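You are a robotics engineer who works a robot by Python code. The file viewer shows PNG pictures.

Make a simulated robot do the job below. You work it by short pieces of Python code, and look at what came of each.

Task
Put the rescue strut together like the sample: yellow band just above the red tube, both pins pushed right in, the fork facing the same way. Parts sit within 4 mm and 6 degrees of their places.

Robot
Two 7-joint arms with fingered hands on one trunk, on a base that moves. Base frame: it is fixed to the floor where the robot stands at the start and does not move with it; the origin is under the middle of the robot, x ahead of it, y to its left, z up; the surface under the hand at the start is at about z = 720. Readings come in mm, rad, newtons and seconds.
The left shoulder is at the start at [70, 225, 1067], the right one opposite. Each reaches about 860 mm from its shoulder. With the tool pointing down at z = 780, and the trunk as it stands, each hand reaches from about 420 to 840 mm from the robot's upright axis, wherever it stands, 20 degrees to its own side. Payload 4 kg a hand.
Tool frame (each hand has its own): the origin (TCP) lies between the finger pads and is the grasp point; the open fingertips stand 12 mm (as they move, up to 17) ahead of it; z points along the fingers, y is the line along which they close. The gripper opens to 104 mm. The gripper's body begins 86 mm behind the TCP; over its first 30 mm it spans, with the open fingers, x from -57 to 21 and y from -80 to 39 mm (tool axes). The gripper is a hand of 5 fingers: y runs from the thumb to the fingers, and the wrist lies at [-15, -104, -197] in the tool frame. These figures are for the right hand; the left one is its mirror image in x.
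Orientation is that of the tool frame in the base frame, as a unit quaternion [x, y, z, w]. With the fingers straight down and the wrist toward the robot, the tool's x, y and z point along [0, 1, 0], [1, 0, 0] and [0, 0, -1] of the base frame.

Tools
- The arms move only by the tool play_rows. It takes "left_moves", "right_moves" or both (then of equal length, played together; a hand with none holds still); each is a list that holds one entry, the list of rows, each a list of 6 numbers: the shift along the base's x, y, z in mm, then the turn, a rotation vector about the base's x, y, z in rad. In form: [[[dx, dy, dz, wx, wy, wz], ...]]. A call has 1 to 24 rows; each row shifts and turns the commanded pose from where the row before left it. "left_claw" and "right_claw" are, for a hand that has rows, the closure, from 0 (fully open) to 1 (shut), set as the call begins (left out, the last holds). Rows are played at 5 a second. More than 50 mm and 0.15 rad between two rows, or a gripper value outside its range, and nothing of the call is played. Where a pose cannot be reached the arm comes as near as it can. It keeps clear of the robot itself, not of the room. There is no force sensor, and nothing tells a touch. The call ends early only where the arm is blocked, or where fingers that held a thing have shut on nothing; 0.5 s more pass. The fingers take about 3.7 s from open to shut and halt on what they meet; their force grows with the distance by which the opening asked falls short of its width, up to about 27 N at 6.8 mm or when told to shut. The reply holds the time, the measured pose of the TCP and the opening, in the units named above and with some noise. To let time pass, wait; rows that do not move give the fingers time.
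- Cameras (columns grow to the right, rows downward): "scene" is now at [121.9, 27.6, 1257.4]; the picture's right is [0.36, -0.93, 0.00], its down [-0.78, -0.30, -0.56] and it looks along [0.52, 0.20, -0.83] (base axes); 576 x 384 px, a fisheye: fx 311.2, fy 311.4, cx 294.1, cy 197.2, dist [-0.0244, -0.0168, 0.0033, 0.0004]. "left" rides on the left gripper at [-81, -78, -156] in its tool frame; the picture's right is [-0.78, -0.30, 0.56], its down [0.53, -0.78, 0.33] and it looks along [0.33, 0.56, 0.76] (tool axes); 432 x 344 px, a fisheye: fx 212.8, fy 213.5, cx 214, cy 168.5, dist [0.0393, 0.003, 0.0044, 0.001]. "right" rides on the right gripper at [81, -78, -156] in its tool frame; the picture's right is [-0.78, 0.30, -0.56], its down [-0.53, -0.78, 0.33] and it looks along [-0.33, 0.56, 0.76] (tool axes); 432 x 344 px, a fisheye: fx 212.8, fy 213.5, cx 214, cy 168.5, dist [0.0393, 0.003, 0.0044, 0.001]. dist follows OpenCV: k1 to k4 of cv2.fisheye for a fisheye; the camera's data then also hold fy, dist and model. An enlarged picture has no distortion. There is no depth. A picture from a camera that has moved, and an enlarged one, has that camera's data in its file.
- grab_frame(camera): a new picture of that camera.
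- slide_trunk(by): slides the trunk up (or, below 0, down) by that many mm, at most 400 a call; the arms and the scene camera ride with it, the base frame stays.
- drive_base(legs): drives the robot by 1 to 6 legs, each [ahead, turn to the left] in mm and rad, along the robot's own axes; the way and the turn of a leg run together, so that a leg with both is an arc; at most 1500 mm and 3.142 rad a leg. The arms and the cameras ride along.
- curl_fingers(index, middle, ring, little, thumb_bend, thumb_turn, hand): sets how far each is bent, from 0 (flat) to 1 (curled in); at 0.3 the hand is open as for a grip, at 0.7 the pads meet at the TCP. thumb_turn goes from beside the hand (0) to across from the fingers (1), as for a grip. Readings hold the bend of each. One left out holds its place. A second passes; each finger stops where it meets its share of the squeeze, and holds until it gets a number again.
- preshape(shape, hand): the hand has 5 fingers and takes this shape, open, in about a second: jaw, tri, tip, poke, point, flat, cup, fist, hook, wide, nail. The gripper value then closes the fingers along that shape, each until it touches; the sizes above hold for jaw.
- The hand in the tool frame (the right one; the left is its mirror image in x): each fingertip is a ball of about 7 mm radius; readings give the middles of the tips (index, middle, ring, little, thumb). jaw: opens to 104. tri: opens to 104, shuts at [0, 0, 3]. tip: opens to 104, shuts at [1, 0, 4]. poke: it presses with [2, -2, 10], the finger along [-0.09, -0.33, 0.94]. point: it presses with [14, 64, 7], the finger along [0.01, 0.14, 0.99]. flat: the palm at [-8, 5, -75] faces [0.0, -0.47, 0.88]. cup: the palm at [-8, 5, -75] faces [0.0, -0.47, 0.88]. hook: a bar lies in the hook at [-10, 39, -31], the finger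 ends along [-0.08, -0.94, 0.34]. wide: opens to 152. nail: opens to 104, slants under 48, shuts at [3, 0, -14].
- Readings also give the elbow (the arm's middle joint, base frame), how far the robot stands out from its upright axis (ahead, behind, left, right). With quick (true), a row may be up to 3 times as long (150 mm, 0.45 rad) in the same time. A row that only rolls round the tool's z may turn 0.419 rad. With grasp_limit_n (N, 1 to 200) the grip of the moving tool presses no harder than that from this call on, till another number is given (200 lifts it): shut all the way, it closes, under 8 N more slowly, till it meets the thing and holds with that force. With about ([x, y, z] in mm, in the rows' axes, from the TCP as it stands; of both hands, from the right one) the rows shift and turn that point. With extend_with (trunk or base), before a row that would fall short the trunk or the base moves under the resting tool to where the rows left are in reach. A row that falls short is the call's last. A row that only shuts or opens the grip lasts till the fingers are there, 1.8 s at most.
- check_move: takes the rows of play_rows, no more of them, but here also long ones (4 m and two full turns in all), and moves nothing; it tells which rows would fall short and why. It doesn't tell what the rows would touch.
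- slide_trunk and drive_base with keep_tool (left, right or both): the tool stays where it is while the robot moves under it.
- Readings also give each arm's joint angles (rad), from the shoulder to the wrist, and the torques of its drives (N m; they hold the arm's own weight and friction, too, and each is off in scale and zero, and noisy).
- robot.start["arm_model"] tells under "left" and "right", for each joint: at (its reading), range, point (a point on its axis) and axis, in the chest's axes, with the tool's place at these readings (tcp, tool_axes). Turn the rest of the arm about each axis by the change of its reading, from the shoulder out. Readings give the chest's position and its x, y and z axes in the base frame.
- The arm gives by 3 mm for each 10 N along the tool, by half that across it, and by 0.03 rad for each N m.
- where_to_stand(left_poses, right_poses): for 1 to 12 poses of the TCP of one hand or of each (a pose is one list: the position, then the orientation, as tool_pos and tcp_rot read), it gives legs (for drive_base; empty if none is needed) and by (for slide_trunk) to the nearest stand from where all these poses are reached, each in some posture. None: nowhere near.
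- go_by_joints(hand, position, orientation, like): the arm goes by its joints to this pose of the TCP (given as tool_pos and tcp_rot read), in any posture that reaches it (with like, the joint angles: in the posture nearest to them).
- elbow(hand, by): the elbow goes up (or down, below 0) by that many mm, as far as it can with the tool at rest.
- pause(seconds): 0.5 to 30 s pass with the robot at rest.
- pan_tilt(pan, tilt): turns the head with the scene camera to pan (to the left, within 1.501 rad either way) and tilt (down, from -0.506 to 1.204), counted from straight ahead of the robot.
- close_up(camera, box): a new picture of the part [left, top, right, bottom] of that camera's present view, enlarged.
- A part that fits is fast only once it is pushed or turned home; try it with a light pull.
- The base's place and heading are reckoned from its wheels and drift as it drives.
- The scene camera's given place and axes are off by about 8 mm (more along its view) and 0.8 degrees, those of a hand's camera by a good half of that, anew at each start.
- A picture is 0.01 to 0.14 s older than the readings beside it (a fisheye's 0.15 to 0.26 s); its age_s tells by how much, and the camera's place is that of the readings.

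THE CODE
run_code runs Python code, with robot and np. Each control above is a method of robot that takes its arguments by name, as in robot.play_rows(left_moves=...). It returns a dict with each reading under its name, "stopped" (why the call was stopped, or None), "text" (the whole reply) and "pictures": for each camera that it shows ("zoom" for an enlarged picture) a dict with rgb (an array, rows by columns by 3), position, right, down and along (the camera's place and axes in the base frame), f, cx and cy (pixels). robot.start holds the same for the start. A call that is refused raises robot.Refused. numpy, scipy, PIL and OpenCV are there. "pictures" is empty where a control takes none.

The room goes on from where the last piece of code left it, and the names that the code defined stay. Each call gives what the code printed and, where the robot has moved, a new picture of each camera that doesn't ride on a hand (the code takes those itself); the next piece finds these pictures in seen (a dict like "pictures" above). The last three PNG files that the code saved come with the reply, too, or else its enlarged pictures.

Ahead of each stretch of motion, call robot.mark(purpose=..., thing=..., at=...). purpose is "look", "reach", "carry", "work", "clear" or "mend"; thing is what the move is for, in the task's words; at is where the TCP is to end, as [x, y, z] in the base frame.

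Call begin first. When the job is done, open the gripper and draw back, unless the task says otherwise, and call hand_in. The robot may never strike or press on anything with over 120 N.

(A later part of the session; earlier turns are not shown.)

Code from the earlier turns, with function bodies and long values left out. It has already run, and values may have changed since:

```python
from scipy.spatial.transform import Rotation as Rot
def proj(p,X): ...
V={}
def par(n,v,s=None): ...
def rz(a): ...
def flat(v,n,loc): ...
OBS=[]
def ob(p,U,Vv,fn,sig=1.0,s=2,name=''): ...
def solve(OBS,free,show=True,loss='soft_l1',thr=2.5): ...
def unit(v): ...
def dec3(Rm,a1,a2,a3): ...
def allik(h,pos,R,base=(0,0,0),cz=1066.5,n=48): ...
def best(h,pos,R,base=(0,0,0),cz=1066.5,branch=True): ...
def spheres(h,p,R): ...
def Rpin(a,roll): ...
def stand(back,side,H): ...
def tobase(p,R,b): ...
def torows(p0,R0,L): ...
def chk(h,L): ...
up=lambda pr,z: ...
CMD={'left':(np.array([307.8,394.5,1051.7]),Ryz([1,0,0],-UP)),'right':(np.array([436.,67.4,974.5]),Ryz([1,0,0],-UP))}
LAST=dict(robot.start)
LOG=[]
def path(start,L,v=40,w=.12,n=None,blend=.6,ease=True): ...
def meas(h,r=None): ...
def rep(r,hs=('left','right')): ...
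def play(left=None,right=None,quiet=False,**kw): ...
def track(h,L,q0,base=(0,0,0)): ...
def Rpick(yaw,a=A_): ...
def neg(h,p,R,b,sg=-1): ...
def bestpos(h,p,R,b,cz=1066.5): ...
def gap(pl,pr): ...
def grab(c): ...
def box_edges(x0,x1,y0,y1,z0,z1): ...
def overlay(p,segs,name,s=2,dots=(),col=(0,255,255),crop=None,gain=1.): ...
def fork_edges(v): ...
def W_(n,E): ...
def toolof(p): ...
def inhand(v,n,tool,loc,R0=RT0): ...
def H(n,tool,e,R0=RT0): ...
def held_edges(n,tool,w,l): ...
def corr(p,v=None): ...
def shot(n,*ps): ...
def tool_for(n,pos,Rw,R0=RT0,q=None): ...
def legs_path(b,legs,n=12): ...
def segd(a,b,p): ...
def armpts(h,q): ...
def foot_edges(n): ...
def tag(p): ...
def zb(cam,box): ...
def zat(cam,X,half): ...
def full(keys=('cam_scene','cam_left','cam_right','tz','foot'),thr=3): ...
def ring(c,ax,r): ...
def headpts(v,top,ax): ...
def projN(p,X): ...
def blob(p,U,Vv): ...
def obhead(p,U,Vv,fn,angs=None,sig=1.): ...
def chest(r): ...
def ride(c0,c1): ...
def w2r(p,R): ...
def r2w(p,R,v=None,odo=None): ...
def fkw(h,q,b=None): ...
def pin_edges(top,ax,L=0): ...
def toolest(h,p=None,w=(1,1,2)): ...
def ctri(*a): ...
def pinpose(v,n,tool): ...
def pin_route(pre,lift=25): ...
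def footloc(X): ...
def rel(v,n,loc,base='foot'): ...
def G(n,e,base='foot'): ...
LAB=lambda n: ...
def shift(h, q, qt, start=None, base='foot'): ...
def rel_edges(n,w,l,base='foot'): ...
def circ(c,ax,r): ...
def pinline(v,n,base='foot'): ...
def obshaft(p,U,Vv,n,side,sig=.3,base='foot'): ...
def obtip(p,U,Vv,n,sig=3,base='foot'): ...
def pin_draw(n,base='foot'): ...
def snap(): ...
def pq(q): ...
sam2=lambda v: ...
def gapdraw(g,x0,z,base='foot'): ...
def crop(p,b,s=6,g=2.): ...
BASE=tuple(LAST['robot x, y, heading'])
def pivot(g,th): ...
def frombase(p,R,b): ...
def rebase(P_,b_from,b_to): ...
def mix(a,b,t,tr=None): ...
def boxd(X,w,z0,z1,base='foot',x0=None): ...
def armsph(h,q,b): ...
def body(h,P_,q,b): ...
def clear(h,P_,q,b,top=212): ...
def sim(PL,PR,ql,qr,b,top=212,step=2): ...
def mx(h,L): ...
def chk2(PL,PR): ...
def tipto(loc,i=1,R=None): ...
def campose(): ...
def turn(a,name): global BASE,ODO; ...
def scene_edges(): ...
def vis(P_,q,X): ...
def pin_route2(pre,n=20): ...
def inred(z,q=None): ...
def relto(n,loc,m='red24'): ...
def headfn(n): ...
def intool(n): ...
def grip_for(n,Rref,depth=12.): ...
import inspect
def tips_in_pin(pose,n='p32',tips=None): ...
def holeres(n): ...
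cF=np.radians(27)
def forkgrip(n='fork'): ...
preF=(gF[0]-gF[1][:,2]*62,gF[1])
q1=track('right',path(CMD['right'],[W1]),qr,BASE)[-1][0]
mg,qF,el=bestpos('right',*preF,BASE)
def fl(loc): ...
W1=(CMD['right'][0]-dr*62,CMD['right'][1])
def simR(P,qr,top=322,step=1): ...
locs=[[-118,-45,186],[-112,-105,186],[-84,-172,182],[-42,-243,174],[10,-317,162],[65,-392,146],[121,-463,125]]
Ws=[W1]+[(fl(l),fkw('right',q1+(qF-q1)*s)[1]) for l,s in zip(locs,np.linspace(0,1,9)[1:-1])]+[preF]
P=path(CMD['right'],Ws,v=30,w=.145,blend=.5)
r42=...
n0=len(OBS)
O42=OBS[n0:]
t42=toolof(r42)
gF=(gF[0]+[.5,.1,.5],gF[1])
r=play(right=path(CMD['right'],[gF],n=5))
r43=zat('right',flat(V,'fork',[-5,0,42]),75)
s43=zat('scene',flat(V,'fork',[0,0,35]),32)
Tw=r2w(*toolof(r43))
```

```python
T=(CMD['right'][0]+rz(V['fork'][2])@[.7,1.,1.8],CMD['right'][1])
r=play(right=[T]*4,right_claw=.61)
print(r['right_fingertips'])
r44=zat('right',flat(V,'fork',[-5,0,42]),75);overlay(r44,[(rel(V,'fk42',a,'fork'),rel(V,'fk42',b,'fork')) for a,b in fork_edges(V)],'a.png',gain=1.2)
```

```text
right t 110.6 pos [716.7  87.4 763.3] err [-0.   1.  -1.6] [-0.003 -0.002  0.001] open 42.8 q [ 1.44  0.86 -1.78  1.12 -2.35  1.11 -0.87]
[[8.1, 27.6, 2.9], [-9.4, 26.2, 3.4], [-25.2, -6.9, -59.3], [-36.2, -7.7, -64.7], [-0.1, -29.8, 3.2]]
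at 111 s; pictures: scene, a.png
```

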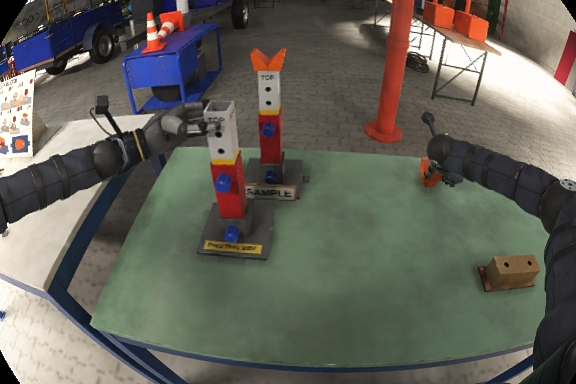

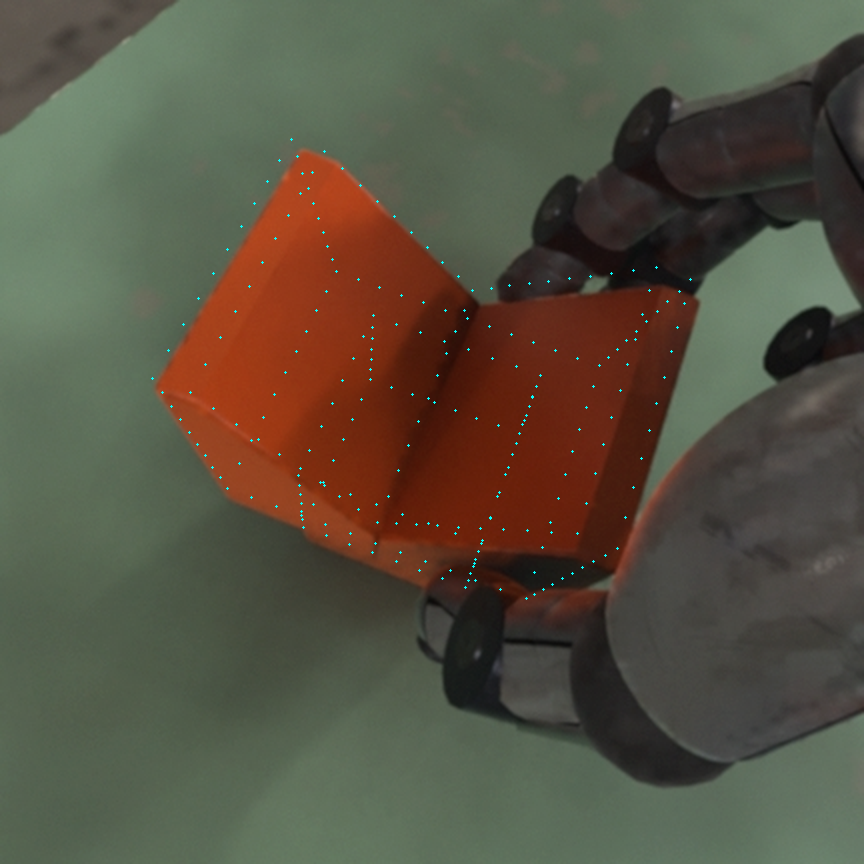

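```python
par('fk44',V['fk42'],[5,5,1,.02,.02,.08])
n0=len(OBS)
for e,(U,W) in {'[ft,fd,fh1]':(154,388),'[ft,-fd,fh1]':(302,148),'[fti,-fd,fh1]':(337,161),'[0,-fd,fhv]':(478,305),'[-fti,-fd,fh1]':(660,285),'[-ft,-fd,fh1]':(699,301),'[fw,fd,fh0]':(227,497),'[0,fd,fhv]':(379,536),'[-fti,fd,fh1]':(577,553)}.items(): ob(r44,U,W,G('fk44',e,'fork'),2,name=e)
O44=OBS[n0:];solve(O44,['fk44'])
def objpose(n,base): return rel(V,n,[0,0,0],base),rz(V[base][2])@Rot.from_rotvec(V[n][3:]).as_matrix()
Tw=r2w(*toolof(r44));o_,M_=objpose('fk44','fork');INH=(Tw[1].T@(o_-Tw[0]),Tw[1].T@M_);print(INH)
def forkat(loc,rv=(0,0,0)):
    M=rz(V['foot'][2])@Rot.from_rotvec(rv).as_matrix()@rz(np.pi/2);R=M@INH[1].T;return w2r(flat(V,'foot',loc)-R@INH[0],R)
print(V['gl'],V['grey29'])
hov=forkat([0,-1,321+22],[0,0,.01]);S0=CMD['right']
Ws=[up(S0,45)]+[(fl(l),mix(S0,hov,s)[1]) for l,s in [([150,-470,180],.2),([70,-350,305],.5),([12,-200,392],.8),([0,-85,404],.97)]]+[hov]
P=path(S0,Ws,v=38,w=.13,blend=.9);print(len(P),mx('right',P))
qr=np.array(LAST['right_joint angles'])
seat=forkat([0,-1,321-30],[0,0,.01])
simR(P+path(hov,[seat],n=2),qr)
print(robot.check_move(right_moves=[torows(*CMD['right'],P+[seat])])['text'])
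```

```text
rms 0.6165892266916385
fk44 [-1.853  2.814 -1.375  0.006 -0.006 -0.028] +- [0.509 0.554 0.526 0.008 0.009 0.005]
(array([-4.557, -1.196, 47.306]), array([[ 0.893,  0.031,  0.45 ],
       [ 0.029, -1.   ,  0.012],
       [ 0.45 ,  0.002, -0.893]]))
110.14243737697255 [ -0.376  -0.405 210.918   0.007   0.007   0.009]
21 (np.float64(37.0), np.float64(0.083))
0 [ 199. -517.   58.] (368, 302, 60) pin 389 gap 334 [ 1.46  0.86 -1.77  1.12 -2.34  1.13 -0.9 ] 0.0 tips [ 206. -565.   51.] [ 187. -471.   55.]
1 [ 194. -513.   86.] (366, 302, 87) pin 390 gap 334 [ 1.51  0.9  -1.77  1.2  -2.33  1.17 -0.93] 0.0 tips [ 203. -561.   78.] [ 181. -467.   82.]
2 [ 183. -502.  118.] (362, 301, 119) pin 390 gap 334 [ 1.57  0.95 -1.76  1.31 -2.31  1.21 -0.98] 0.0 tips [ 194. -549.  110.] [ 167. -457.  114.]
3 [ 168. -487.  147.] (357, 289, 149) pin 390 gap 334 [ 1.62  1.01 -1.74  1.43 -2.3   1.24 -1.03] 0.0 tips [ 183. -533.  140.] [ 149. -443.  143.]
4 [ 152. -469.  175.] (352, 276, 177) pin 390 gap 334 [ 1.68  1.05 -1.73  1.53 -2.27  1.27 -1.09] 0.0 tips [ 171. -514.  168.] [ 129. -427.  171.]
5 [ 136. -449.  201.] (340, 263, 203) pin 390 gap 334 [ 1.72  1.08 -1.71  1.62 -2.24  1.3  -1.15] 0.0 tips [ 159. -491.  194.] [ 110. -408.  197.]
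6 [ 121. -426.  226.] (324, 253, 227) pin 387 gap 334 [ 1.77  1.09 -1.69  1.69 -2.2   1.33 -1.2 ] 0.0 tips [ 147. -467.  218.] [  91. -388.  222.]
7 [ 105. -403.  250.] (311, 248, 252) pin 370 gap 334 [ 1.81  1.09 -1.66  1.75 -2.16  1.36 -1.25] 0.0 tips [ 134. -441.  243.] [  73. -367.  246.]
8 [  90. -379.  274.] (302, 247, 276) pin 354 gap 334 [ 1.85  1.08 -1.64  1.8  -2.11  1.38 -1.29] 0.0 tips [ 122. -416.  267.] [  55. -346.  270.]
9 [  75. -354.  297.] (295, 249, 288) pin 338 gap 334 [ 1.89  1.06 -1.61  1.83 -2.06  1.4  -1.33] 0.0 tips [ 110. -388.  290.] [  38. -324.  293.]
10 [  62. -327.  317.] (274, 239, 288) pin 323 gap 320 [ 1.92  1.02 -1.58  1.84 -2.    1.42 -1.37] 0.0 tips [  99. -358.  310.] [  22. -300.  313.]
11 [  50. -297.  336.] (250, 222, 288) pin 308 gap 299 [ 1.95  0.98 -1.56  1.84 -1.96  1.43 -1.4 ] 0.0 tips [  89. -325.  328.] [   8. -273.  332.]
12 [  38. -267.  353.] (228, 193, 288) pin 295 gap 277 [ 1.97  0.92 -1.53  1.83 -1.91  1.43 -1.44] 0.0 tips [  80. -291.  346.] [  -6. -246.  349.]
13 [  26. -236.  370.] (207, 167, 288) pin 284 gap 256 [ 1.99  0.86 -1.51  1.81 -1.86  1.43 -1.47] 0.0 tips [  70. -257.  363.] [ -18. -219.  366.]
14 [  17. -204.  385.] (187, 144, 288) pin 274 gap 236 [ 2.01  0.8  -1.49  1.78 -1.82  1.42 -1.51] 0.0 tips [  62. -222.  377.] [ -30. -191.  381.]
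15 [  10. -170.  394.] (165, 124, 288) pin 262 gap 214 [ 2.01  0.72 -1.47  1.74 -1.8   1.4  -1.54] 0.0 tips [  56. -184.  387.] [ -37. -160.  390.]
16 [   5. -134.  398.] (142, 108, 288) pin 248 gap 189 [ 2.    0.64 -1.46  1.68 -1.78  1.38 -1.57] 0.0 tips [  53. -145.  391.] [ -42. -127.  394.]
17 [  2. -98. 400.] (121, 98, 288) pin 234 gap 160 [ 1.99  0.55 -1.46  1.61 -1.77  1.35 -1.6 ] 0.0 tips [  50. -106.  393.] [-46. -94. 396.]
18 [  1. -61. 396.] (100, 93, 288) pin 219 gap 131 [ 1.98  0.46 -1.46  1.55 -1.78  1.32 -1.62] 0.0 tips [ 49. -67. 389.] [-47. -60. 392.]
19 [  1. -33. 391.] (85, 90, 288) pin 207 gap 110 [ 1.97  0.39 -1.47  1.49 -1.79  1.3  -1.62] 0.0 tips [ 49. -37. 384.] [-47. -32. 387.]
20 [  1. -18. 387.] (77, 88, 288) pin 201 gap 101 [ 1.96  0.35 -1.47  1.46 -1.8   1.29 -1.62] 0.0 tips [ 50. -23. 380.] [-47. -18. 383.]
21 [  1. -18. 361.] (55, 81, 288) pin 176 gap 77 [ 1.93  0.37 -1.5   1.51 -1.84  1.26 -1.58] 0.0 tips [ 50. -23. 354.] [-47. -18. 357.]
22 [  1. -18. 335.] (33, 79, 288) pin 150 gap 56 [ 1.89  0.38 -1.52  1.55 -1.88  1.23 -1.54] 0.0 tips [ 50. -23. 328.] [-47. -18. 331.]
every row is in reach
right fingertips at the last pose, as now bent (base frame): [[439.0, 548.0, 1057.0], [442.0, 533.0, 1050.0], [420.0, 483.0, 1098.0], [422.0, 471.0, 1098.0], [385.0, 526.0, 1053.0]]
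at 111 s; pictures: scene
```

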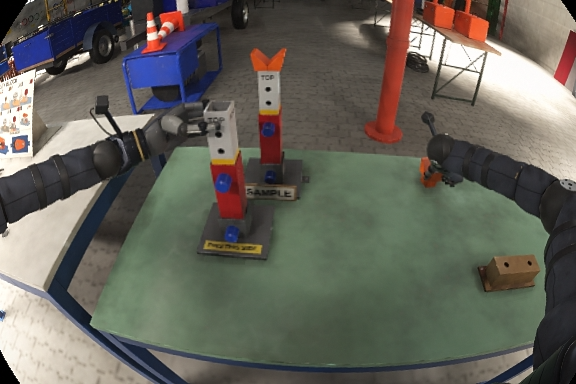

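```python
def omask(p):
    a=p['rgb'].astype(float);return (a[...,0]>1.5*a[...,1])&(a[...,0]>70)&(a[...,1]>a[...,2])
m0=omask(grab('right'));ys,xs=np.nonzero(m0);
u,v=proj(corr(tag(grab('right'))),flat(V,'fork',[0,0,50]));sl=np.s_[int(v-65):int(v+65),int(u-65):int(u+65)]
robot.mark(purpose='carry',thing='fork',at=[float(x) for x in seat[0]])
r=play(right=path(S0,[up(S0,30)],n=2))
g=grab('right');m1=omask(g);iou=(m0&m1)[sl].sum()/(m0|m1)[sl].sum();print('iou',iou,r['right_fingertips'])
if iou>.88 and not r['stopped']:
    P=path(CMD['right'],Ws[1:],v=38,w=.13,blend=.9);print(len(P),mx('right',P))
    r=play(right=P);print(r['right_fingertips'])
    par('fk45',np.r_[0,-1,343,0,0,np.pi/2+.01],[5,5,5,.1,.1,.1])
    def fkE(n): return [(rel(V,n,a),rel(V,n,b)) for a,b in fork_edges(V)]
    E=fkE('fk45')+rel_edges('grey29',V['gw'],V['gl'])
    l45=zat('left',flat(V,'foot',[0,0,355]),75);overlay(l45,E,'a.png',gain=1.2)
    r45=zat('right',flat(V,'foot',[0,0,375]),75);overlay(r45,E,'b.png',gain=1.2)
    s45=zat('scene',flat(V,'foot',[0,0,355]),40);overlay(s45,E,'c.png',gain=1.1)
else: overlay(g,[],'a.png')
```

```text
right t 111.5 pos [715.7  85.7 794.9] err [-1.  -0.7  0. ] [-0.003 -0.     0.001] open 41.2 q [ 1.49  0.88 -1.76  1.16 -2.33  1.16 -0.91]
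iou 0.3812589413447783 [[9.0, 27.2, 4.5], [-9.3, 26.8, 4.0], [-25.0, -4.5, -64.1], [-37.1, -5.9, -70.1], [-1.3, -32.5, 3.8]]
at 111 s; pictures: scene, a.png
```

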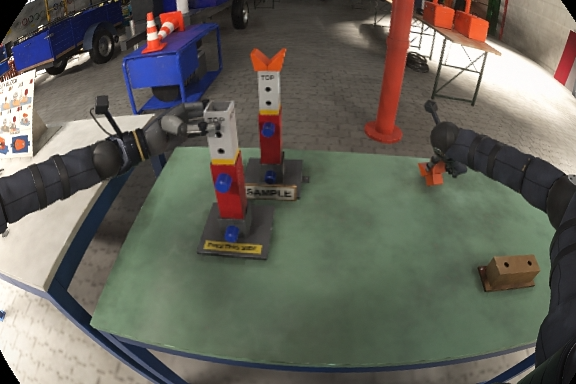

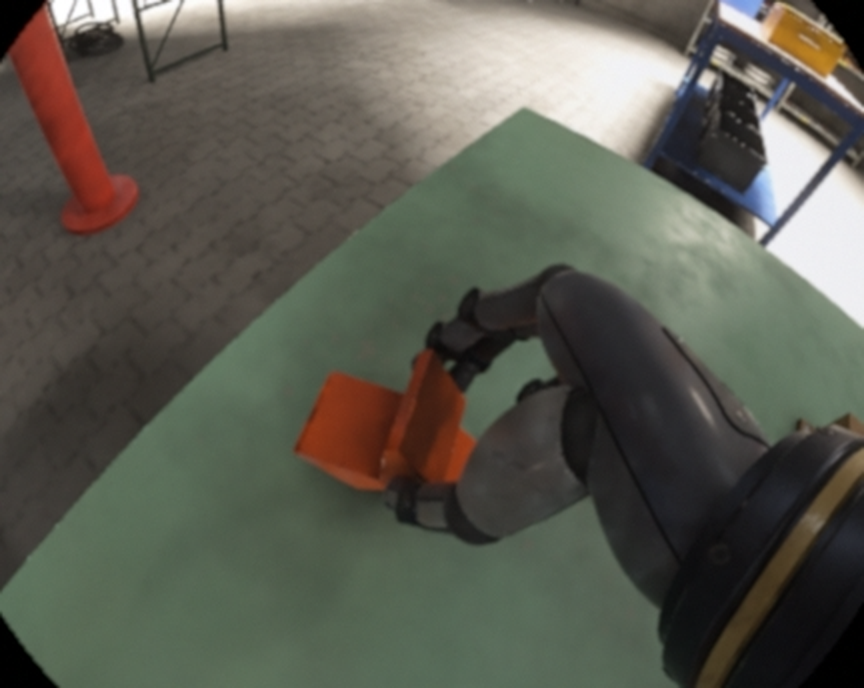

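```python
r46=zb('right',[130,150,270,290]);overlay(r46,[],'a.png',gain=1.4)
s46=zat('scene',flat(V,'fork',[0,0,45]),26);overlay(s46,[],'b.png',gain=1.4)
for r in LOG[-4:]: print(r['time'],r['right_joint torques'],r['right_bend'],r['right_opening'])
```

```text
108.0 [13.21, 1.31, 5.06, -0.04, -0.93, 0.07, 0.06] [0.4, 0.4, 0.95, 0.96, 0.39, 0.99] 79.7
109.3 [15.31, 1.96, 4.39, 0.29, -0.93, 0.11, 0.09] [0.4, 0.4, 0.95, 0.96, 0.39, 0.99] 79.7
110.6 [15.32, 1.45, 4.68, -0.31, -1.0, 0.11, 0.08] [0.54, 0.55, 0.97, 0.98, 0.55, 1.0] 42.8
111.5 [16.27, 1.74, 5.2, -0.28, -1.16, -0.16, 0.15] [0.54, 0.55, 1.0, 1.0, 0.52, 1.0] 41.2
at 111 s; pictures: a.png, b.png
```

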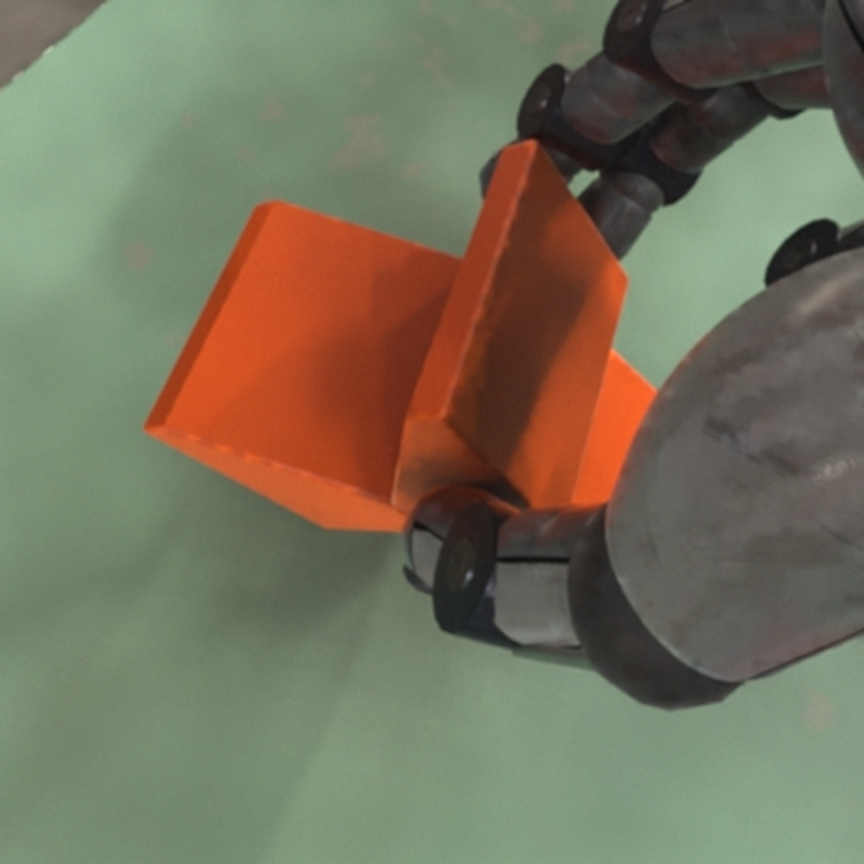

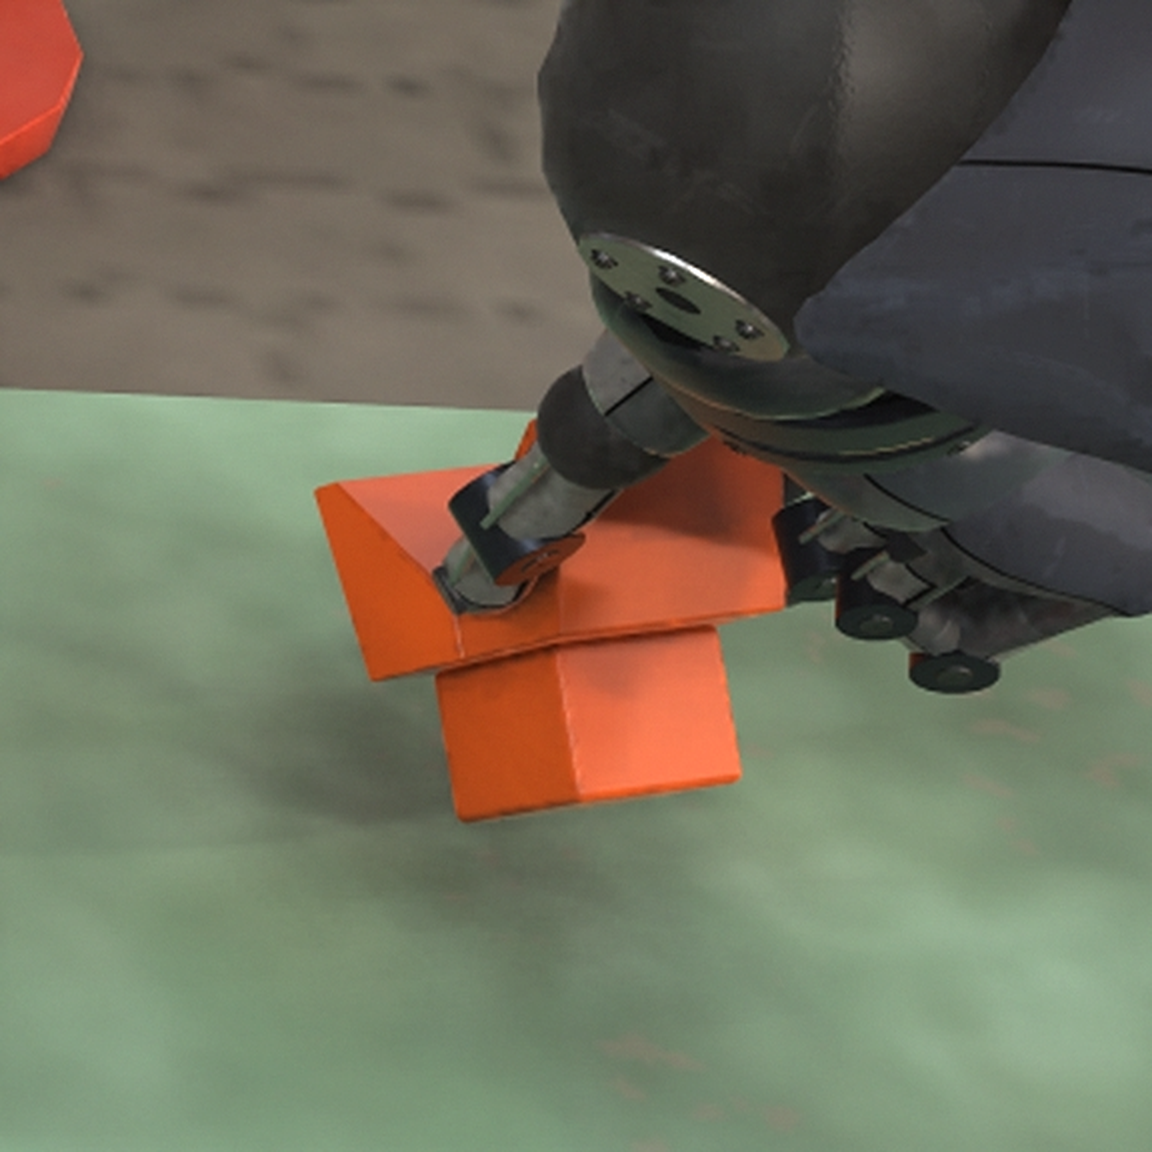

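```python
par('fk46',[-25,3,25,0,.7,0],[50,50,50,1,1,1])
n0=len(OBS)
for e,(U,W) in {'[ft,fd,fh1]':(144,430),'[ft,-fd,fh1]':(256,207),'[fti,-fd,fh1]':(275,201),'[-fti,-fd,fh1]':(504,148),'[-ft,-fd,fh1]':(537,139),'[-ft,fd,fh1]':(443,418),'[-fti,fd,fh1]':(406,419),'[-fw,-fd,fh0]':(628,277),'[fw,fd,fh0]':(328,529),'[0,fd,fhv]':(392,501)}.items(): ob(r46,U,W,G('fk46',e,'fork'),2,name=e)
for e,(U,W) in {'[ft,fd,fh1]':(315,492),'[fti,fd,fh1]':(337,483),'[fw,fd,fh0]':(372,682),'[fs,fs,0]':(460,823),'[-fs,fs,0]':(580,803),'[-fs,-fs,0]':(742,780),'[-fw,-fd,fh0]':(786,609)}.items(): ob(s46,U,W,G('fk46',e,'fork'),3,name=e)
O46=OBS[n0:];solve(O46,['fk46',r46['shot']])
def toolcam(p):
    # tool pose (world) from a picture whose per-shot error has been fitted
    v=dict(V);v['cam_'+p['cam']]=np.zeros(6);return toolof(corr(p,v))
def tips_on(n,base,p,tips):
    Tw=toolcam(p);o_,M_=objpose(n,base);return ((np.array(tips)@Tw[1].T+Tw[0]-o_)@M_).round(1)
print(tips_on('fk46','fork',r46,LAST['right_fingertips']))
print(tips_on('fk44','fork',r44,LOG[-2]['right_fingertips']))
print('lowest',min(rel(V,'fk46',a,'fork')[2] for a,b in fork_edges(V))-V['tz'])
# centre of mass of a solid fork
A=2*(0.5*(27.5+35.6)*39.2-0.5*29.7*27.8);print(A*47.3,34.7**2*30)
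zz=np.linspace(30,69.2,400);w=2*(27.5+8.1*(zz-30)/39.2-np.maximum(0,(zz-41.4))*29.7/27.8);vb=w.mean()*39.2*47.3;zb_=(w*zz).sum()/w.sum();zc=(vb*zb_+34.7**2*30*15)/(vb+34.7**2*30);print(zc,rz(-V['fork'][2])@(rel(V,'fk46',[0,0,zc],'fork')-toolcam(r46)[0]))
for r in LOG: print(r['time'],r['right_opening'],r['left_opening'],end=' | ')
```

```text
rms 0.5082568855239071
fk46 [-35.928   5.545  25.077   0.023   0.813   0.037] +- [0.673 0.664 0.671 0.005 0.005 0.005]
sh62 [-0.442 -0.506 -0.397  0.001 -0.001  0.001] +- [0.51  0.5   0.629 0.002 0.002 0.002]
[[ -17.   -30.9   54.8]
 [ -22.7  -30.4   37.4]
 [ -90.9    4.1   41.1]
 [-100.     5.8   31.2]
 [ -17.9   28.8   44.5]]
[[ -7.8 -28.5  45.7]
 [-23.3 -27.6  37.4]
 [-66.5   4.8  85.9]
 [-78.8   5.2  85.7]
 [-16.7  28.6  41.1]]
lowest 11.859535383599336
77943.77800000002 36122.700000000004
35.94982748147659 [  7.337   4.492 -24.023]
3.7 103.7 84.6 | 5.2 103.7 84.6 | 7.7 103.7 37.8 | 11.4 103.7 36.1 | 14.1 103.7 36.5 | 19.8 103.7 36.5 | 21.2 103.7 36.5 | 22.1 102.3 36.5 | 24.0 56.5 36.5 | 25.3 56.5 36.0 | 27.6 16.4 36.2 | 29.2 15.1 36.0 | 34.4 15.0 36.0 | 35.9 15.5 36.0 | 38.3 15.5 36.0 | 38.8 15.5 35.9 | 39.3 15.5 35.9 | 39.8 15.5 35.9 | 40.4 15.5 35.9 | 41.6 15.5 36.0 | 43.9 16.1 36.0 | 46.2 16.9 36.0 | 46.6 16.8 36.0 | 47.6 16.7 36.0 | 48.5 17.1 36.0 | 49.5 16.6 36.0 | 51.6 39.2 75.6 | 53.7 39.6 75.6 | 58.9 39.5 75.6 | 60.9 39.5 75.6 | 61.5 39.5 75.6 | 61.5 39.5 75.6 | 63.4 46.7 75.6 | 65.7 18.4 34.6 | 71.7 16.4 34.2 | 73.8 16.7 34.2 | 74.4 16.7 34.2 | 74.4 16.7 34.2 | 79.1 15.8 33.4 | 80.2 15.0 33.4 | 81.7 13.9 33.4 | 83.9 12.6 33.0 | 86.1 12.0 33.3 | 88.4 12.5 33.3 | 89.3 1.5 33.3 | 91.2 48.2 33.3 | 92.7 48.2 33.2 | 95.0 23.2 33.2 | 97.0 23.7 33.2 | 98.6 23.8 33.6 | 99.8 23.8 33.6 | 101.4 42.3 33.8 | 102.7 42.3 33.8 | 108.0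 79.7 33.6 | 109.3 79.7 33.6 | 110.6 42.8 33.6 | 111.5 41.2 33.6 |
at 111 s; pictures: none, as the robot has not moved
```

```python
robot.mark(purpose='mend',thing='fork',at=[float(x) for x in CMD['right'][0]])
r=play(right=[CMD['right']]*2,right_claw=.71)
print(r['right_fingertips'],r['right_bend'])
r47=zb('right',[130,150,270,290])
def tipdraw(p,tips):
    Tw=toolcam(p);c=corr(p);E=[]
    for t in tips:
        X=Tw[0]+Tw[1]@np.array(t);E+=circ(X,unit(X-c['position']),7)
    return E
overlay(r47,[(rel(V,'fk46',a,'fork'),rel(V,'fk46',b,'fork')) for a,b in fork_edges(V)]+tipdraw(r47,[r['right_fingertips'][i] for i in (0,1,4)]),'a.png',gain=1.4)
s47=zat('scene',flat(V,'fork',[0,0,45]),26);overlay(s47,[(rel(V,'fk46',a,'fork'),rel(V,'fk46',b,'fork')) for a,b in fork_edges(V)],'b.png',gain=1.4)
```

```text
right t 112.6 pos [715.8  85.8 794.6] err [-0.9 -0.6 -0.3] [-0.003 -0.002  0.001] open 35.2 q [ 1.48  0.88 -1.76  1.16 -2.33  1.16 -0.91]
[[9.0, 25.7, 3.9], [-7.6, 26.3, 3.8], [-25.1, -4.0, -64.9], [-36.8, -6.1, -69.9], [-0.8, -31.3, 2.8]] [0.55, 0.55, 1.0, 1.0, 0.55, 1.0]
at 113 s; pictures: scene, a.png, b.png
```

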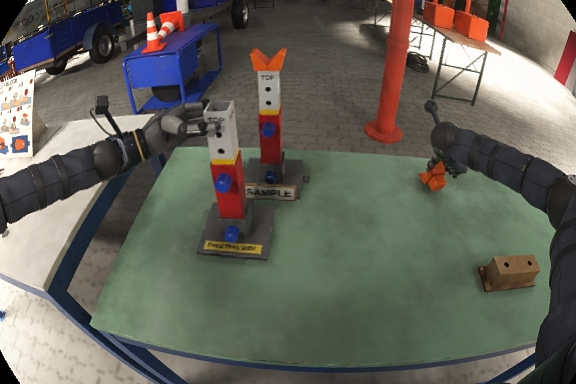

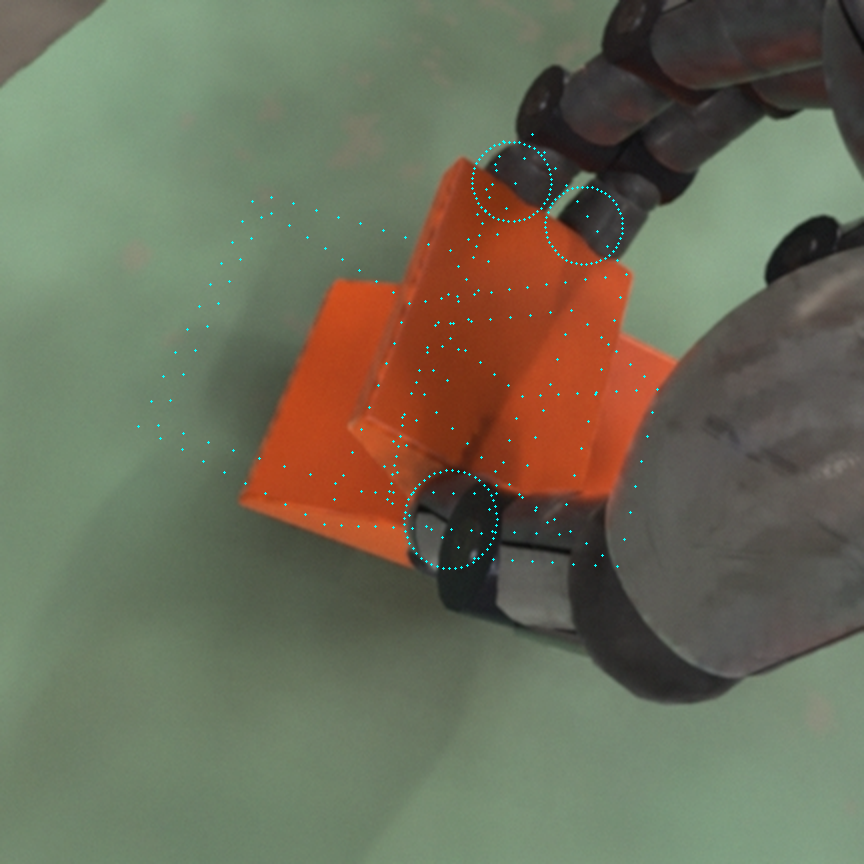

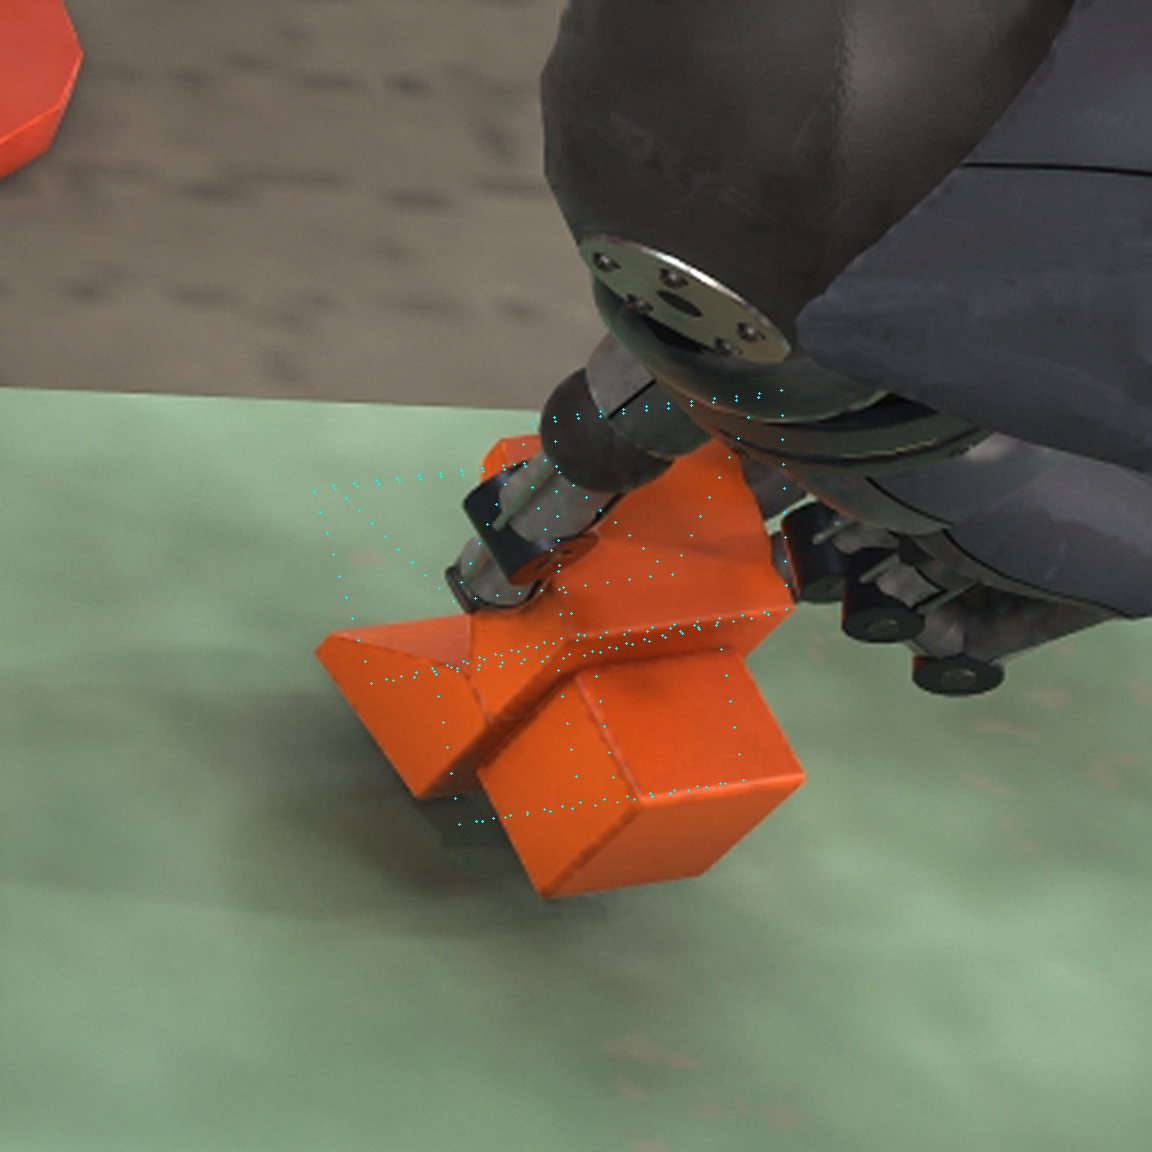

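```python
par('fk47',[-45,5,40,0,1.3,0],[50,50,50,1,1,1])
n0=len(OBS)
for e,(U,W) in {'[ft,fd,fh1]':(238,501),'[fti,-fd,fh1]':(335,280),'[-ft,-fd,fh1]':(463,156),'[-ft,fd,fh1]':(364,415),'[-fti,fd,fh1]':(347,427),'[-fw,-fd,fh0]':(633,271)}.items(): ob(r47,U,W,G('fk47',e,'fork'),3,name=e)
for e,(U,W) in {'[ft,fd,fh1]':(315,654),'[fti,fd,fh1]':(331,633),'[fw,fd,fh0]':(416,798),'[fs,fs,0]':(545,899),'[-fs,fs,0]':(641,801),'[-fs,-fs,0]':(805,775),'[fs,-fs,0]':(701,874),'[-fw,-fd,fh0]':(793,608),'[-fw,fd,fh0]':(566,640),'[0,fd,fhv]':(470,671)}.items(): ob(s47,U,W,G('fk47',e,'fork'),3,name=e)
O47=OBS[n0:];solve(O47,['fk47',r47['shot']])
print(tips_on('fk47','fork',r47,LAST['right_fingertips']))
for e in ['[ft,0,fh1]','[fw,0,fh0]','[fs,0,0]','[-fs,0,0]','[0,0,36]']: print(e,rz(-V['fork'][2])@(G('fk47',e,'fork')(V)-flat(V,'fork',[0,0,0])))
print('tcp',rz(-V['fork'][2])@(toolcam(r47)[0]-flat(V,'fork',[0,0,0])))
def fkE(n,base='foot'): return [(rel(V,n,a,base),rel(V,n,b,base)) for a,b in fork_edges(V)]
r48=zb('right',[130,150,270,290]);overlay(r48,fkE('fk47','fork'),'a.png',gain=1.4)
s48=zat('scene',flat(V,'fork',[0,0,45]),26);overlay(s48,fkE('fk47','fork'),'b.png',gain=1.4)
```

```text
rms 0.5055021147250631
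fk47 [-53.588   3.636  30.686   0.005   1.248   0.045] +- [0.742 0.781 0.79  0.007 0.006 0.007]
sh63 [-0.303 -0.278 -0.147  0.001 -0.     0.   ] +- [0.517 0.552 0.627 0.002 0.002 0.002]
[[-27.5 -28.7  56.8]
 [-25.1 -29.1  40.4]
 [-89.2   4.3  13.4]
 [-92.3   6.8   1.2]
 [-24.8  28.4  48. ]]
[ft,0,fh1] [23.363  6.383 18.816]
[fw,0,fh0] [-16.509   5.272  13.776]
[fs,0,0] [-48.083   4.268  14.217]
[-fs,0,0] [-59.094   3.004  47.155]
[0,0,36] [-19.462   4.389  42.123]
tcp [-17.355   0.811  73.217]
at 113 s; pictures: a.png, b.png
```

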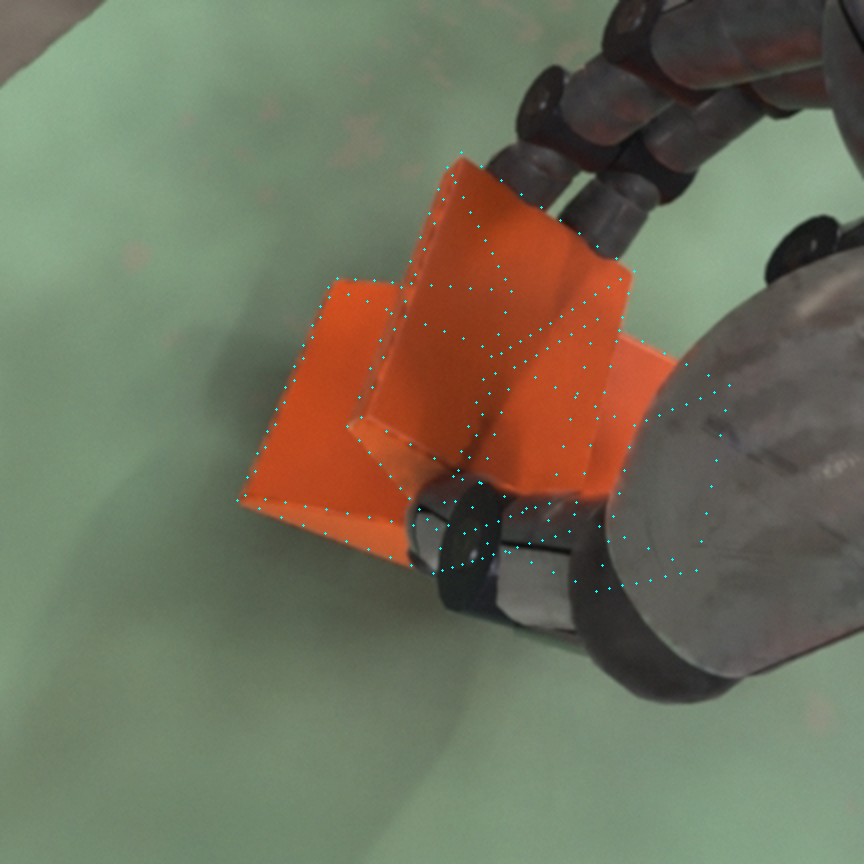

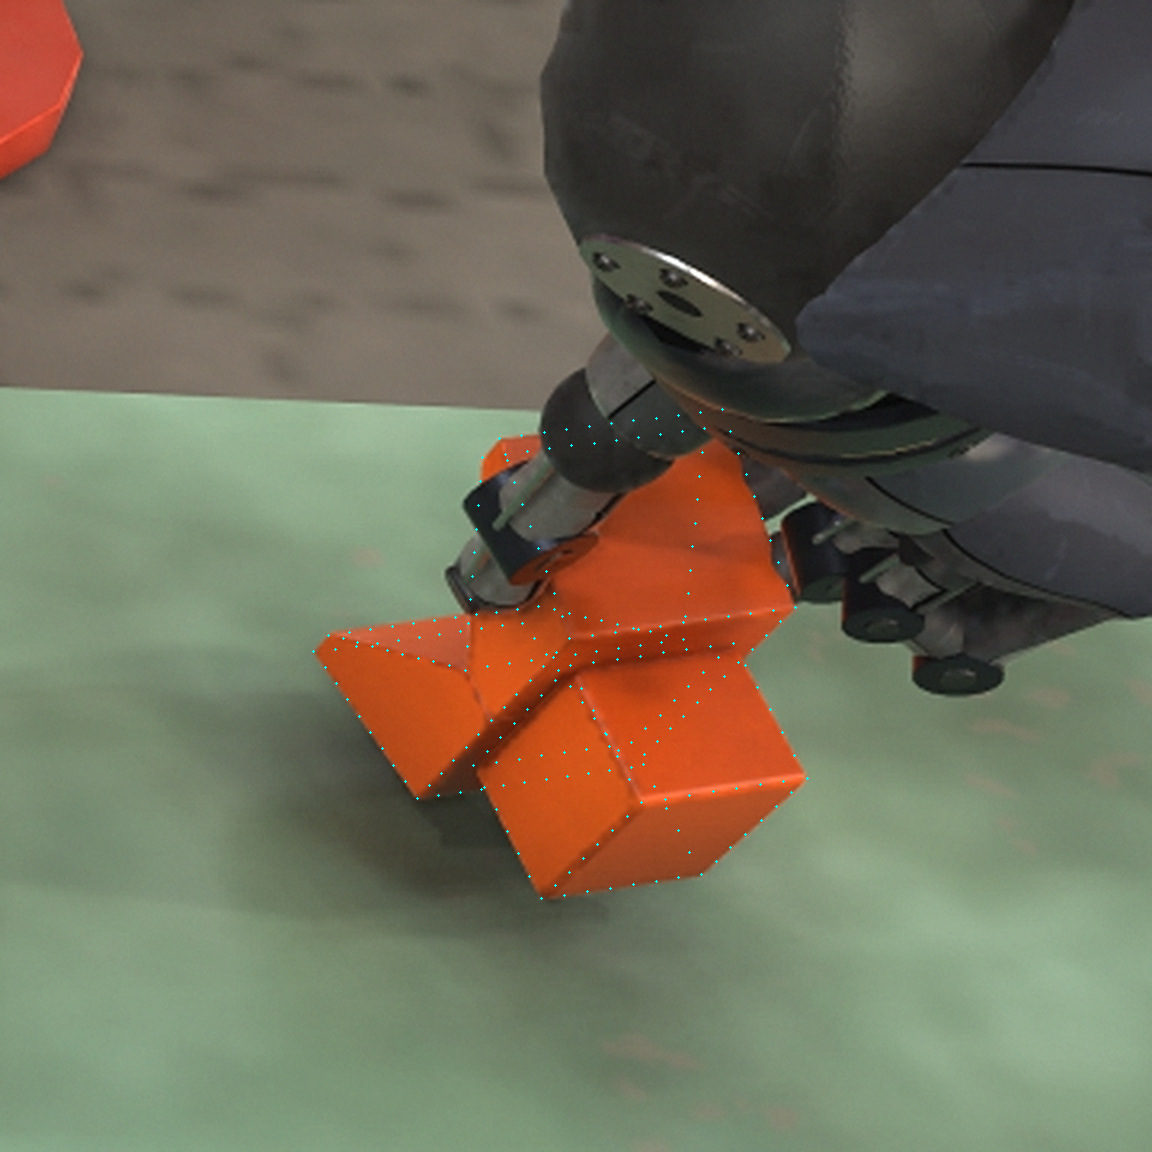

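```python
Tw=toolcam(r47);o_,M_=objpose('fk47','fork');INH=(Tw[1].T@(o_-Tw[0]),Tw[1].T@M_);print(INH)
hov=forkat([0,-1,321+22],[0,0,.01]);seat=forkat([0,-1,321-30],[0,0,.01]);S0=CMD['right']
for pp in (hov,seat):
    print(bestpos('right',*pp,BASE))
    Q,mg,el=allik('right',*pp,BASE,1066.5,n=24)
    for q,m,e in zip(Q,mg,el):
        if m>0.1: print('  ',q.round(2),round(m,2),e.round())
Ws=[up(S0,35)]+[(fl(l),mix(S0,hov,s)[1]) for l,s in [([150,-470,190],.15),([70,-350,305],.45),([12,-210,400],.78),([0,-100,412],.96)]]+[hov]
P=path(S0,Ws,v=34,w=.11,blend=.9);print(len(P),mx('right',P))
qr=np.array(LAST['right_joint angles'])
simR(P+path(hov,[seat],n=2),qr)
print(robot.check_move(right_moves=[torows(*CMD['right'],P[-23:]+[seat])])['text'])
print([(j['range']) for j in robot.start['arm_model']['right']['joints']] if 'joints' in robot.start['arm_model']['right'] else robot.start['arm_model']['right'].keys())
```

```text
(array([-51.608,  -3.08 ,  21.376]), array([[-0.149, -0.012,  0.989],
       [-0.041, -0.999, -0.018],
       [ 0.988, -0.043,  0.148]]))
(np.float64(0.21), array([ 0.84,  0.34, -0.58,  1.9 , -2.66,  0.68, -1.14]), array([292.,  82., 869.]))
   [ 1.76  0.69 -1.8   1.9  -0.33 -0.58 -2.59] 0.41 [ 349.    4. 1112.]
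   [ 1.24  0.65 -1.14  1.9   0.11 -0.53  2.85] 0.15 [343.  13. 984.]
   [ 1.03  0.54 -0.86  1.9   0.32 -0.57  2.44] 0.56 [326.  37. 927.]
   [ 0.87  0.39 -0.63  1.9   0.46 -0.66  2.08] 0.61 [300.  72. 879.]
   [ 0.76  0.21 -0.44  1.9   0.54 -0.76  1.79] 0.61 [267. 116. 844.]
   [ 0.69  0.01 -0.27  1.9   0.57 -0.88  1.54] 0.42 [230. 165. 824.]
   [ 0.65 -0.19 -0.11  1.9   0.56 -1.    1.31] 0.21 [191. 217. 821.]
   [ 2.19  0.49 -2.37  1.9  -0.55 -0.77 -1.95] 0.2 [ 315.   48. 1228.]
   [ 2.    0.62 -2.11  1.9  -0.47 -0.67 -2.24] 0.46 [ 337.   20. 1174.]
   [ 0.87  0.39 -0.63  1.9  -2.68  0.66 -1.06] 0.18 [300.  72. 879.]
   [ 0.76  0.21 -0.44  1.9  -2.6   0.76 -1.35] 0.26 [267. 116. 844.]
   [ 0.69  0.01 -0.27  1.9  -2.57  0.88 -1.61] 0.29 [230. 165. 824.]
   [ 0.65 -0.19 -0.11  1.9  -2.58  1.   -1.84] 0.21 [191. 217. 821.]
   [ 2.19  0.49 -2.37  1.9   2.6   0.77  1.19] 0.2 [ 315.   48. 1228.]
   [ 2.    0.62 -2.11  1.9   2.67  0.67  0.9 ] 0.19 [ 337.   20. 1174.]
(np.float64(0.03), array([ 0.81,  0.46, -0.74,  1.89, -2.83,  0.51, -0.9 ]), array([293.,  45., 870.]))
   [ 1.69  0.68 -1.88  1.89 -0.54 -0.64 -2.44] 0.56 [ 352.   11. 1093.]
   [ 1.43  0.7  -1.54  1.89 -0.39 -0.54 -2.8 ] 0.21 [ 349.    2. 1029.]
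   [ 0.94  0.57 -0.93  1.89  0.12 -0.48  2.58] 0.42 [314.  24. 908.]
   [ 0.78  0.42 -0.68  1.89  0.37 -0.53  2.14] 0.63 [285.  53. 859.]
   [ 0.66  0.25 -0.48  1.89  0.52 -0.63  1.78] 0.63 [249.  93. 822.]
   [ 0.58  0.06 -0.31  1.89  0.6  -0.74  1.49] 0.46 [211. 139. 801.]
   [ 0.53 -0.14 -0.15  1.89  0.63 -0.87  1.24] 0.26 [172. 190. 795.]
   [ 2.1   0.45 -2.42  1.89 -0.63 -0.88 -1.92] 0.14 [ 328.   66. 1205.]
   [ 1.92  0.58 -2.17  1.89 -0.61 -0.76 -2.16] 0.39 [ 345.   33. 1153.]
   [ 1.69  0.68 -1.88  1.89  2.61  0.64  0.7 ] 0.26 [ 352.   11. 1093.]
   [ 1.43  0.7  -1.54  1.89  2.75  0.54  0.35] 0.11 [ 349.    2. 1029.]
   [ 0.66  0.25 -0.48  1.89 -2.62  0.63 -1.36] 0.24 [249.  93. 822.]
   [ 0.58  0.06 -0.31  1.89 -2.54  0.74 -1.66] 0.32 [211. 139. 801.]
   [ 0.53 -0.14 -0.15  1.89 -2.51  0.87 -1.9 ] 0.26 [172. 190. 795.]
   [ 2.1   0.45 -2.42  1.89  2.51  0.88  1.23] 0.14 [ 328.   66. 1205.]
   [ 1.92  0.58 -2.17  1.89  2.53  0.76  0.98] 0.33 [ 345.   33. 1153.]
22 (np.float64(33.8), np.float64(0.106))
0 [ 198. -517.   87.] (369, 302, 88) pin 393 gap 334 [ 1.5   0.89 -1.76  1.16 -2.32  1.17 -0.93] 0.0 tips [ 206. -565.   79.] [ 186. -470.   83.]
1 [ 193. -512.  111.] (368, 304, 111) pin 395 gap 334 [ 1.54  0.93 -1.74  1.24 -2.31  1.2  -0.94] 0.0 tips [ 201. -559.  102.] [ 180. -465.  108.]
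2 [ 181. -500.  139.] (366, 309, 135) pin 397 gap 334 [ 1.59  0.99 -1.72  1.36 -2.3   1.22 -0.93] 0.0 tips [ 191. -547.  128.] [ 167. -454.  137.]
3 [ 166. -485.  164.] (366, 307, 157) pin 400 gap 334 [ 1.62  1.06 -1.7   1.49 -2.29  1.22 -0.92] 0.0 tips [ 179. -531.  152.] [ 149. -440.  165.]
4 [ 150. -468.  189.] (366, 305, 176) pin 403 gap 334 [ 1.65  1.12 -1.67  1.6  -2.28  1.21 -0.91] 0.0 tips [ 166. -512.  175.] [ 131. -423.  190.]
5 [ 135. -447.  211.] (365, 306, 193) pin 406 gap 334 [ 1.67  1.17 -1.65  1.7  -2.26  1.19 -0.9 ] 0.0 tips [ 155. -490.  196.] [ 114. -405.  214.]
6 [ 121. -426.  232.] (364, 296, 209) pin 393 gap 334 [ 1.69  1.2  -1.62  1.79 -2.25  1.16 -0.88] 0.0 tips [ 143. -466.  215.] [  96. -384.  237.]
7 [ 106. -404.  253.] (345, 283, 225) pin 376 gap 334 [ 1.7   1.24 -1.59  1.86 -2.23  1.12 -0.86] 0.0 tips [ 131. -442.  235.] [  79. -364.  260.]
8 [  91. -382.  274.] (326, 271, 241) pin 361 gap 334 [ 1.72  1.26 -1.57  1.93 -2.22  1.08 -0.84] 0.0 tips [ 120. -417.  255.] [  62. -344.  282.]
9 [  77. -359.  295.] (307, 260, 257) pin 347 gap 334 [ 1.73  1.28 -1.54  1.99 -2.21  1.04 -0.82] 0.0 tips [ 109. -391.  275.] [  45. -324.  303.]
10 [  65. -335.  314.] (287, 249, 272) pin 334 gap 332 [ 1.73  1.29 -1.52  2.04 -2.2   0.98 -0.78] 0.0 tips [  99. -364.  294.] [  30. -302.  323.]
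11 [  53. -309.  333.] (268, 238, 286) pin 321 gap 316 [ 1.73  1.28 -1.5   2.07 -2.22  0.91 -0.74] 0.0 tips [  90. -334.  313.] [  16. -279.  342.]
12 [  42. -283.  351.] (248, 228, 288) pin 310 gap 297 [ 1.72  1.27 -1.49  2.1  -2.25  0.84 -0.69] 0.0 tips [  82. -304.  331.] [   3. -256.  360.]
13 [  31. -256.  369.] (231, 204, 288) pin 300 gap 279 [ 1.71  1.25 -1.47  2.12 -2.29  0.77 -0.63] 0.0 tips [  73. -273.  350.] [ -10. -233.  377.]
14 [  21. -229.  385.] (213, 181, 288) pin 291 gap 262 [ 1.69  1.21 -1.45  2.13 -2.36  0.7  -0.56] 0.0 tips [  65. -242.  367.] [ -22. -209.  393.]
15 [  13. -200.  397.] (194, 158, 288) pin 280 gap 243 [ 1.65  1.16 -1.42  2.13 -2.46  0.64 -0.47] 0.0 tips [  58. -209.  381.] [ -32. -183.  404.]
16 [   8. -168.  404.] (171, 132, 288) pin 257 gap 219 [ 1.59  1.09 -1.39  2.11 -2.6   0.6  -0.37] 0.0 tips [  54. -173.  389.] [ -38. -154.  410.]
17 [   4. -135.  407.] (142, 109, 281) pin 231 gap 186 [ 1.51  1.   -1.34  2.08 -2.75  0.56 -0.27] 0.0 tips [  51. -137.  394.] [ -43. -124.  412.]
18 [   2. -101.  407.] (109, 92, 249) pin 208 gap 152 [ 1.37  0.89 -1.21  2.03 -2.83  0.55 -0.31] 0.0 tips [  50. -101.  396.] [-45. -93. 410.]
19 [  2. -69. 402.] (74, 84, 200) pin 185 gap 118 [ 1.18  0.73 -1.02  1.98 -2.83  0.57 -0.48] 0.0 tips [ 50. -66. 391.] [-46. -62. 404.]
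20 [  3. -43. 395.] (47, 81, 165) pin 168 gap 89 [ 1.08  0.61 -0.91  1.93 -2.83  0.57 -0.62] 0.0 tips [ 50. -39. 385.] [-45. -37. 396.]
21 [  3. -30. 391.] (35, 80, 150) pin 161 gap 75 [ 1.03  0.54 -0.87  1.9  -2.83  0.57 -0.69] 0.0 tips [ 51. -26. 382.] [-45. -24. 392.]
22 [  3. -30. 365.] (30, 79, 118) pin 140 gap 65 [ 0.91  0.5  -0.8   1.9  -2.83  0.55 -0.8 ] 0.0 tips [ 51. -26. 356.] [-45. -24. 366.]
23 [  3. -30. 339.] (29, 79, 92) pin 121 gap 61 [ 0.82  0.47 -0.74  1.89 -2.83  0.51 -0.89] 0.0 tips [ 51. -26. 330.] [-45. -24. 340.]
every row is in reach
right fingertips at the last pose, as now bent (base frame): [[444.0, 529.0, 1069.0], [443.0, 531.0, 1052.0], [425.0, 461.0, 1025.0], [424.0, 458.0, 1013.0], [387.0, 519.0, 1060.0]]
dict_keys(['at', 'range', 'point', 'axis', 'slides', 'tcp', 'tool_axes'])
at 113 s; pictures: scene
```

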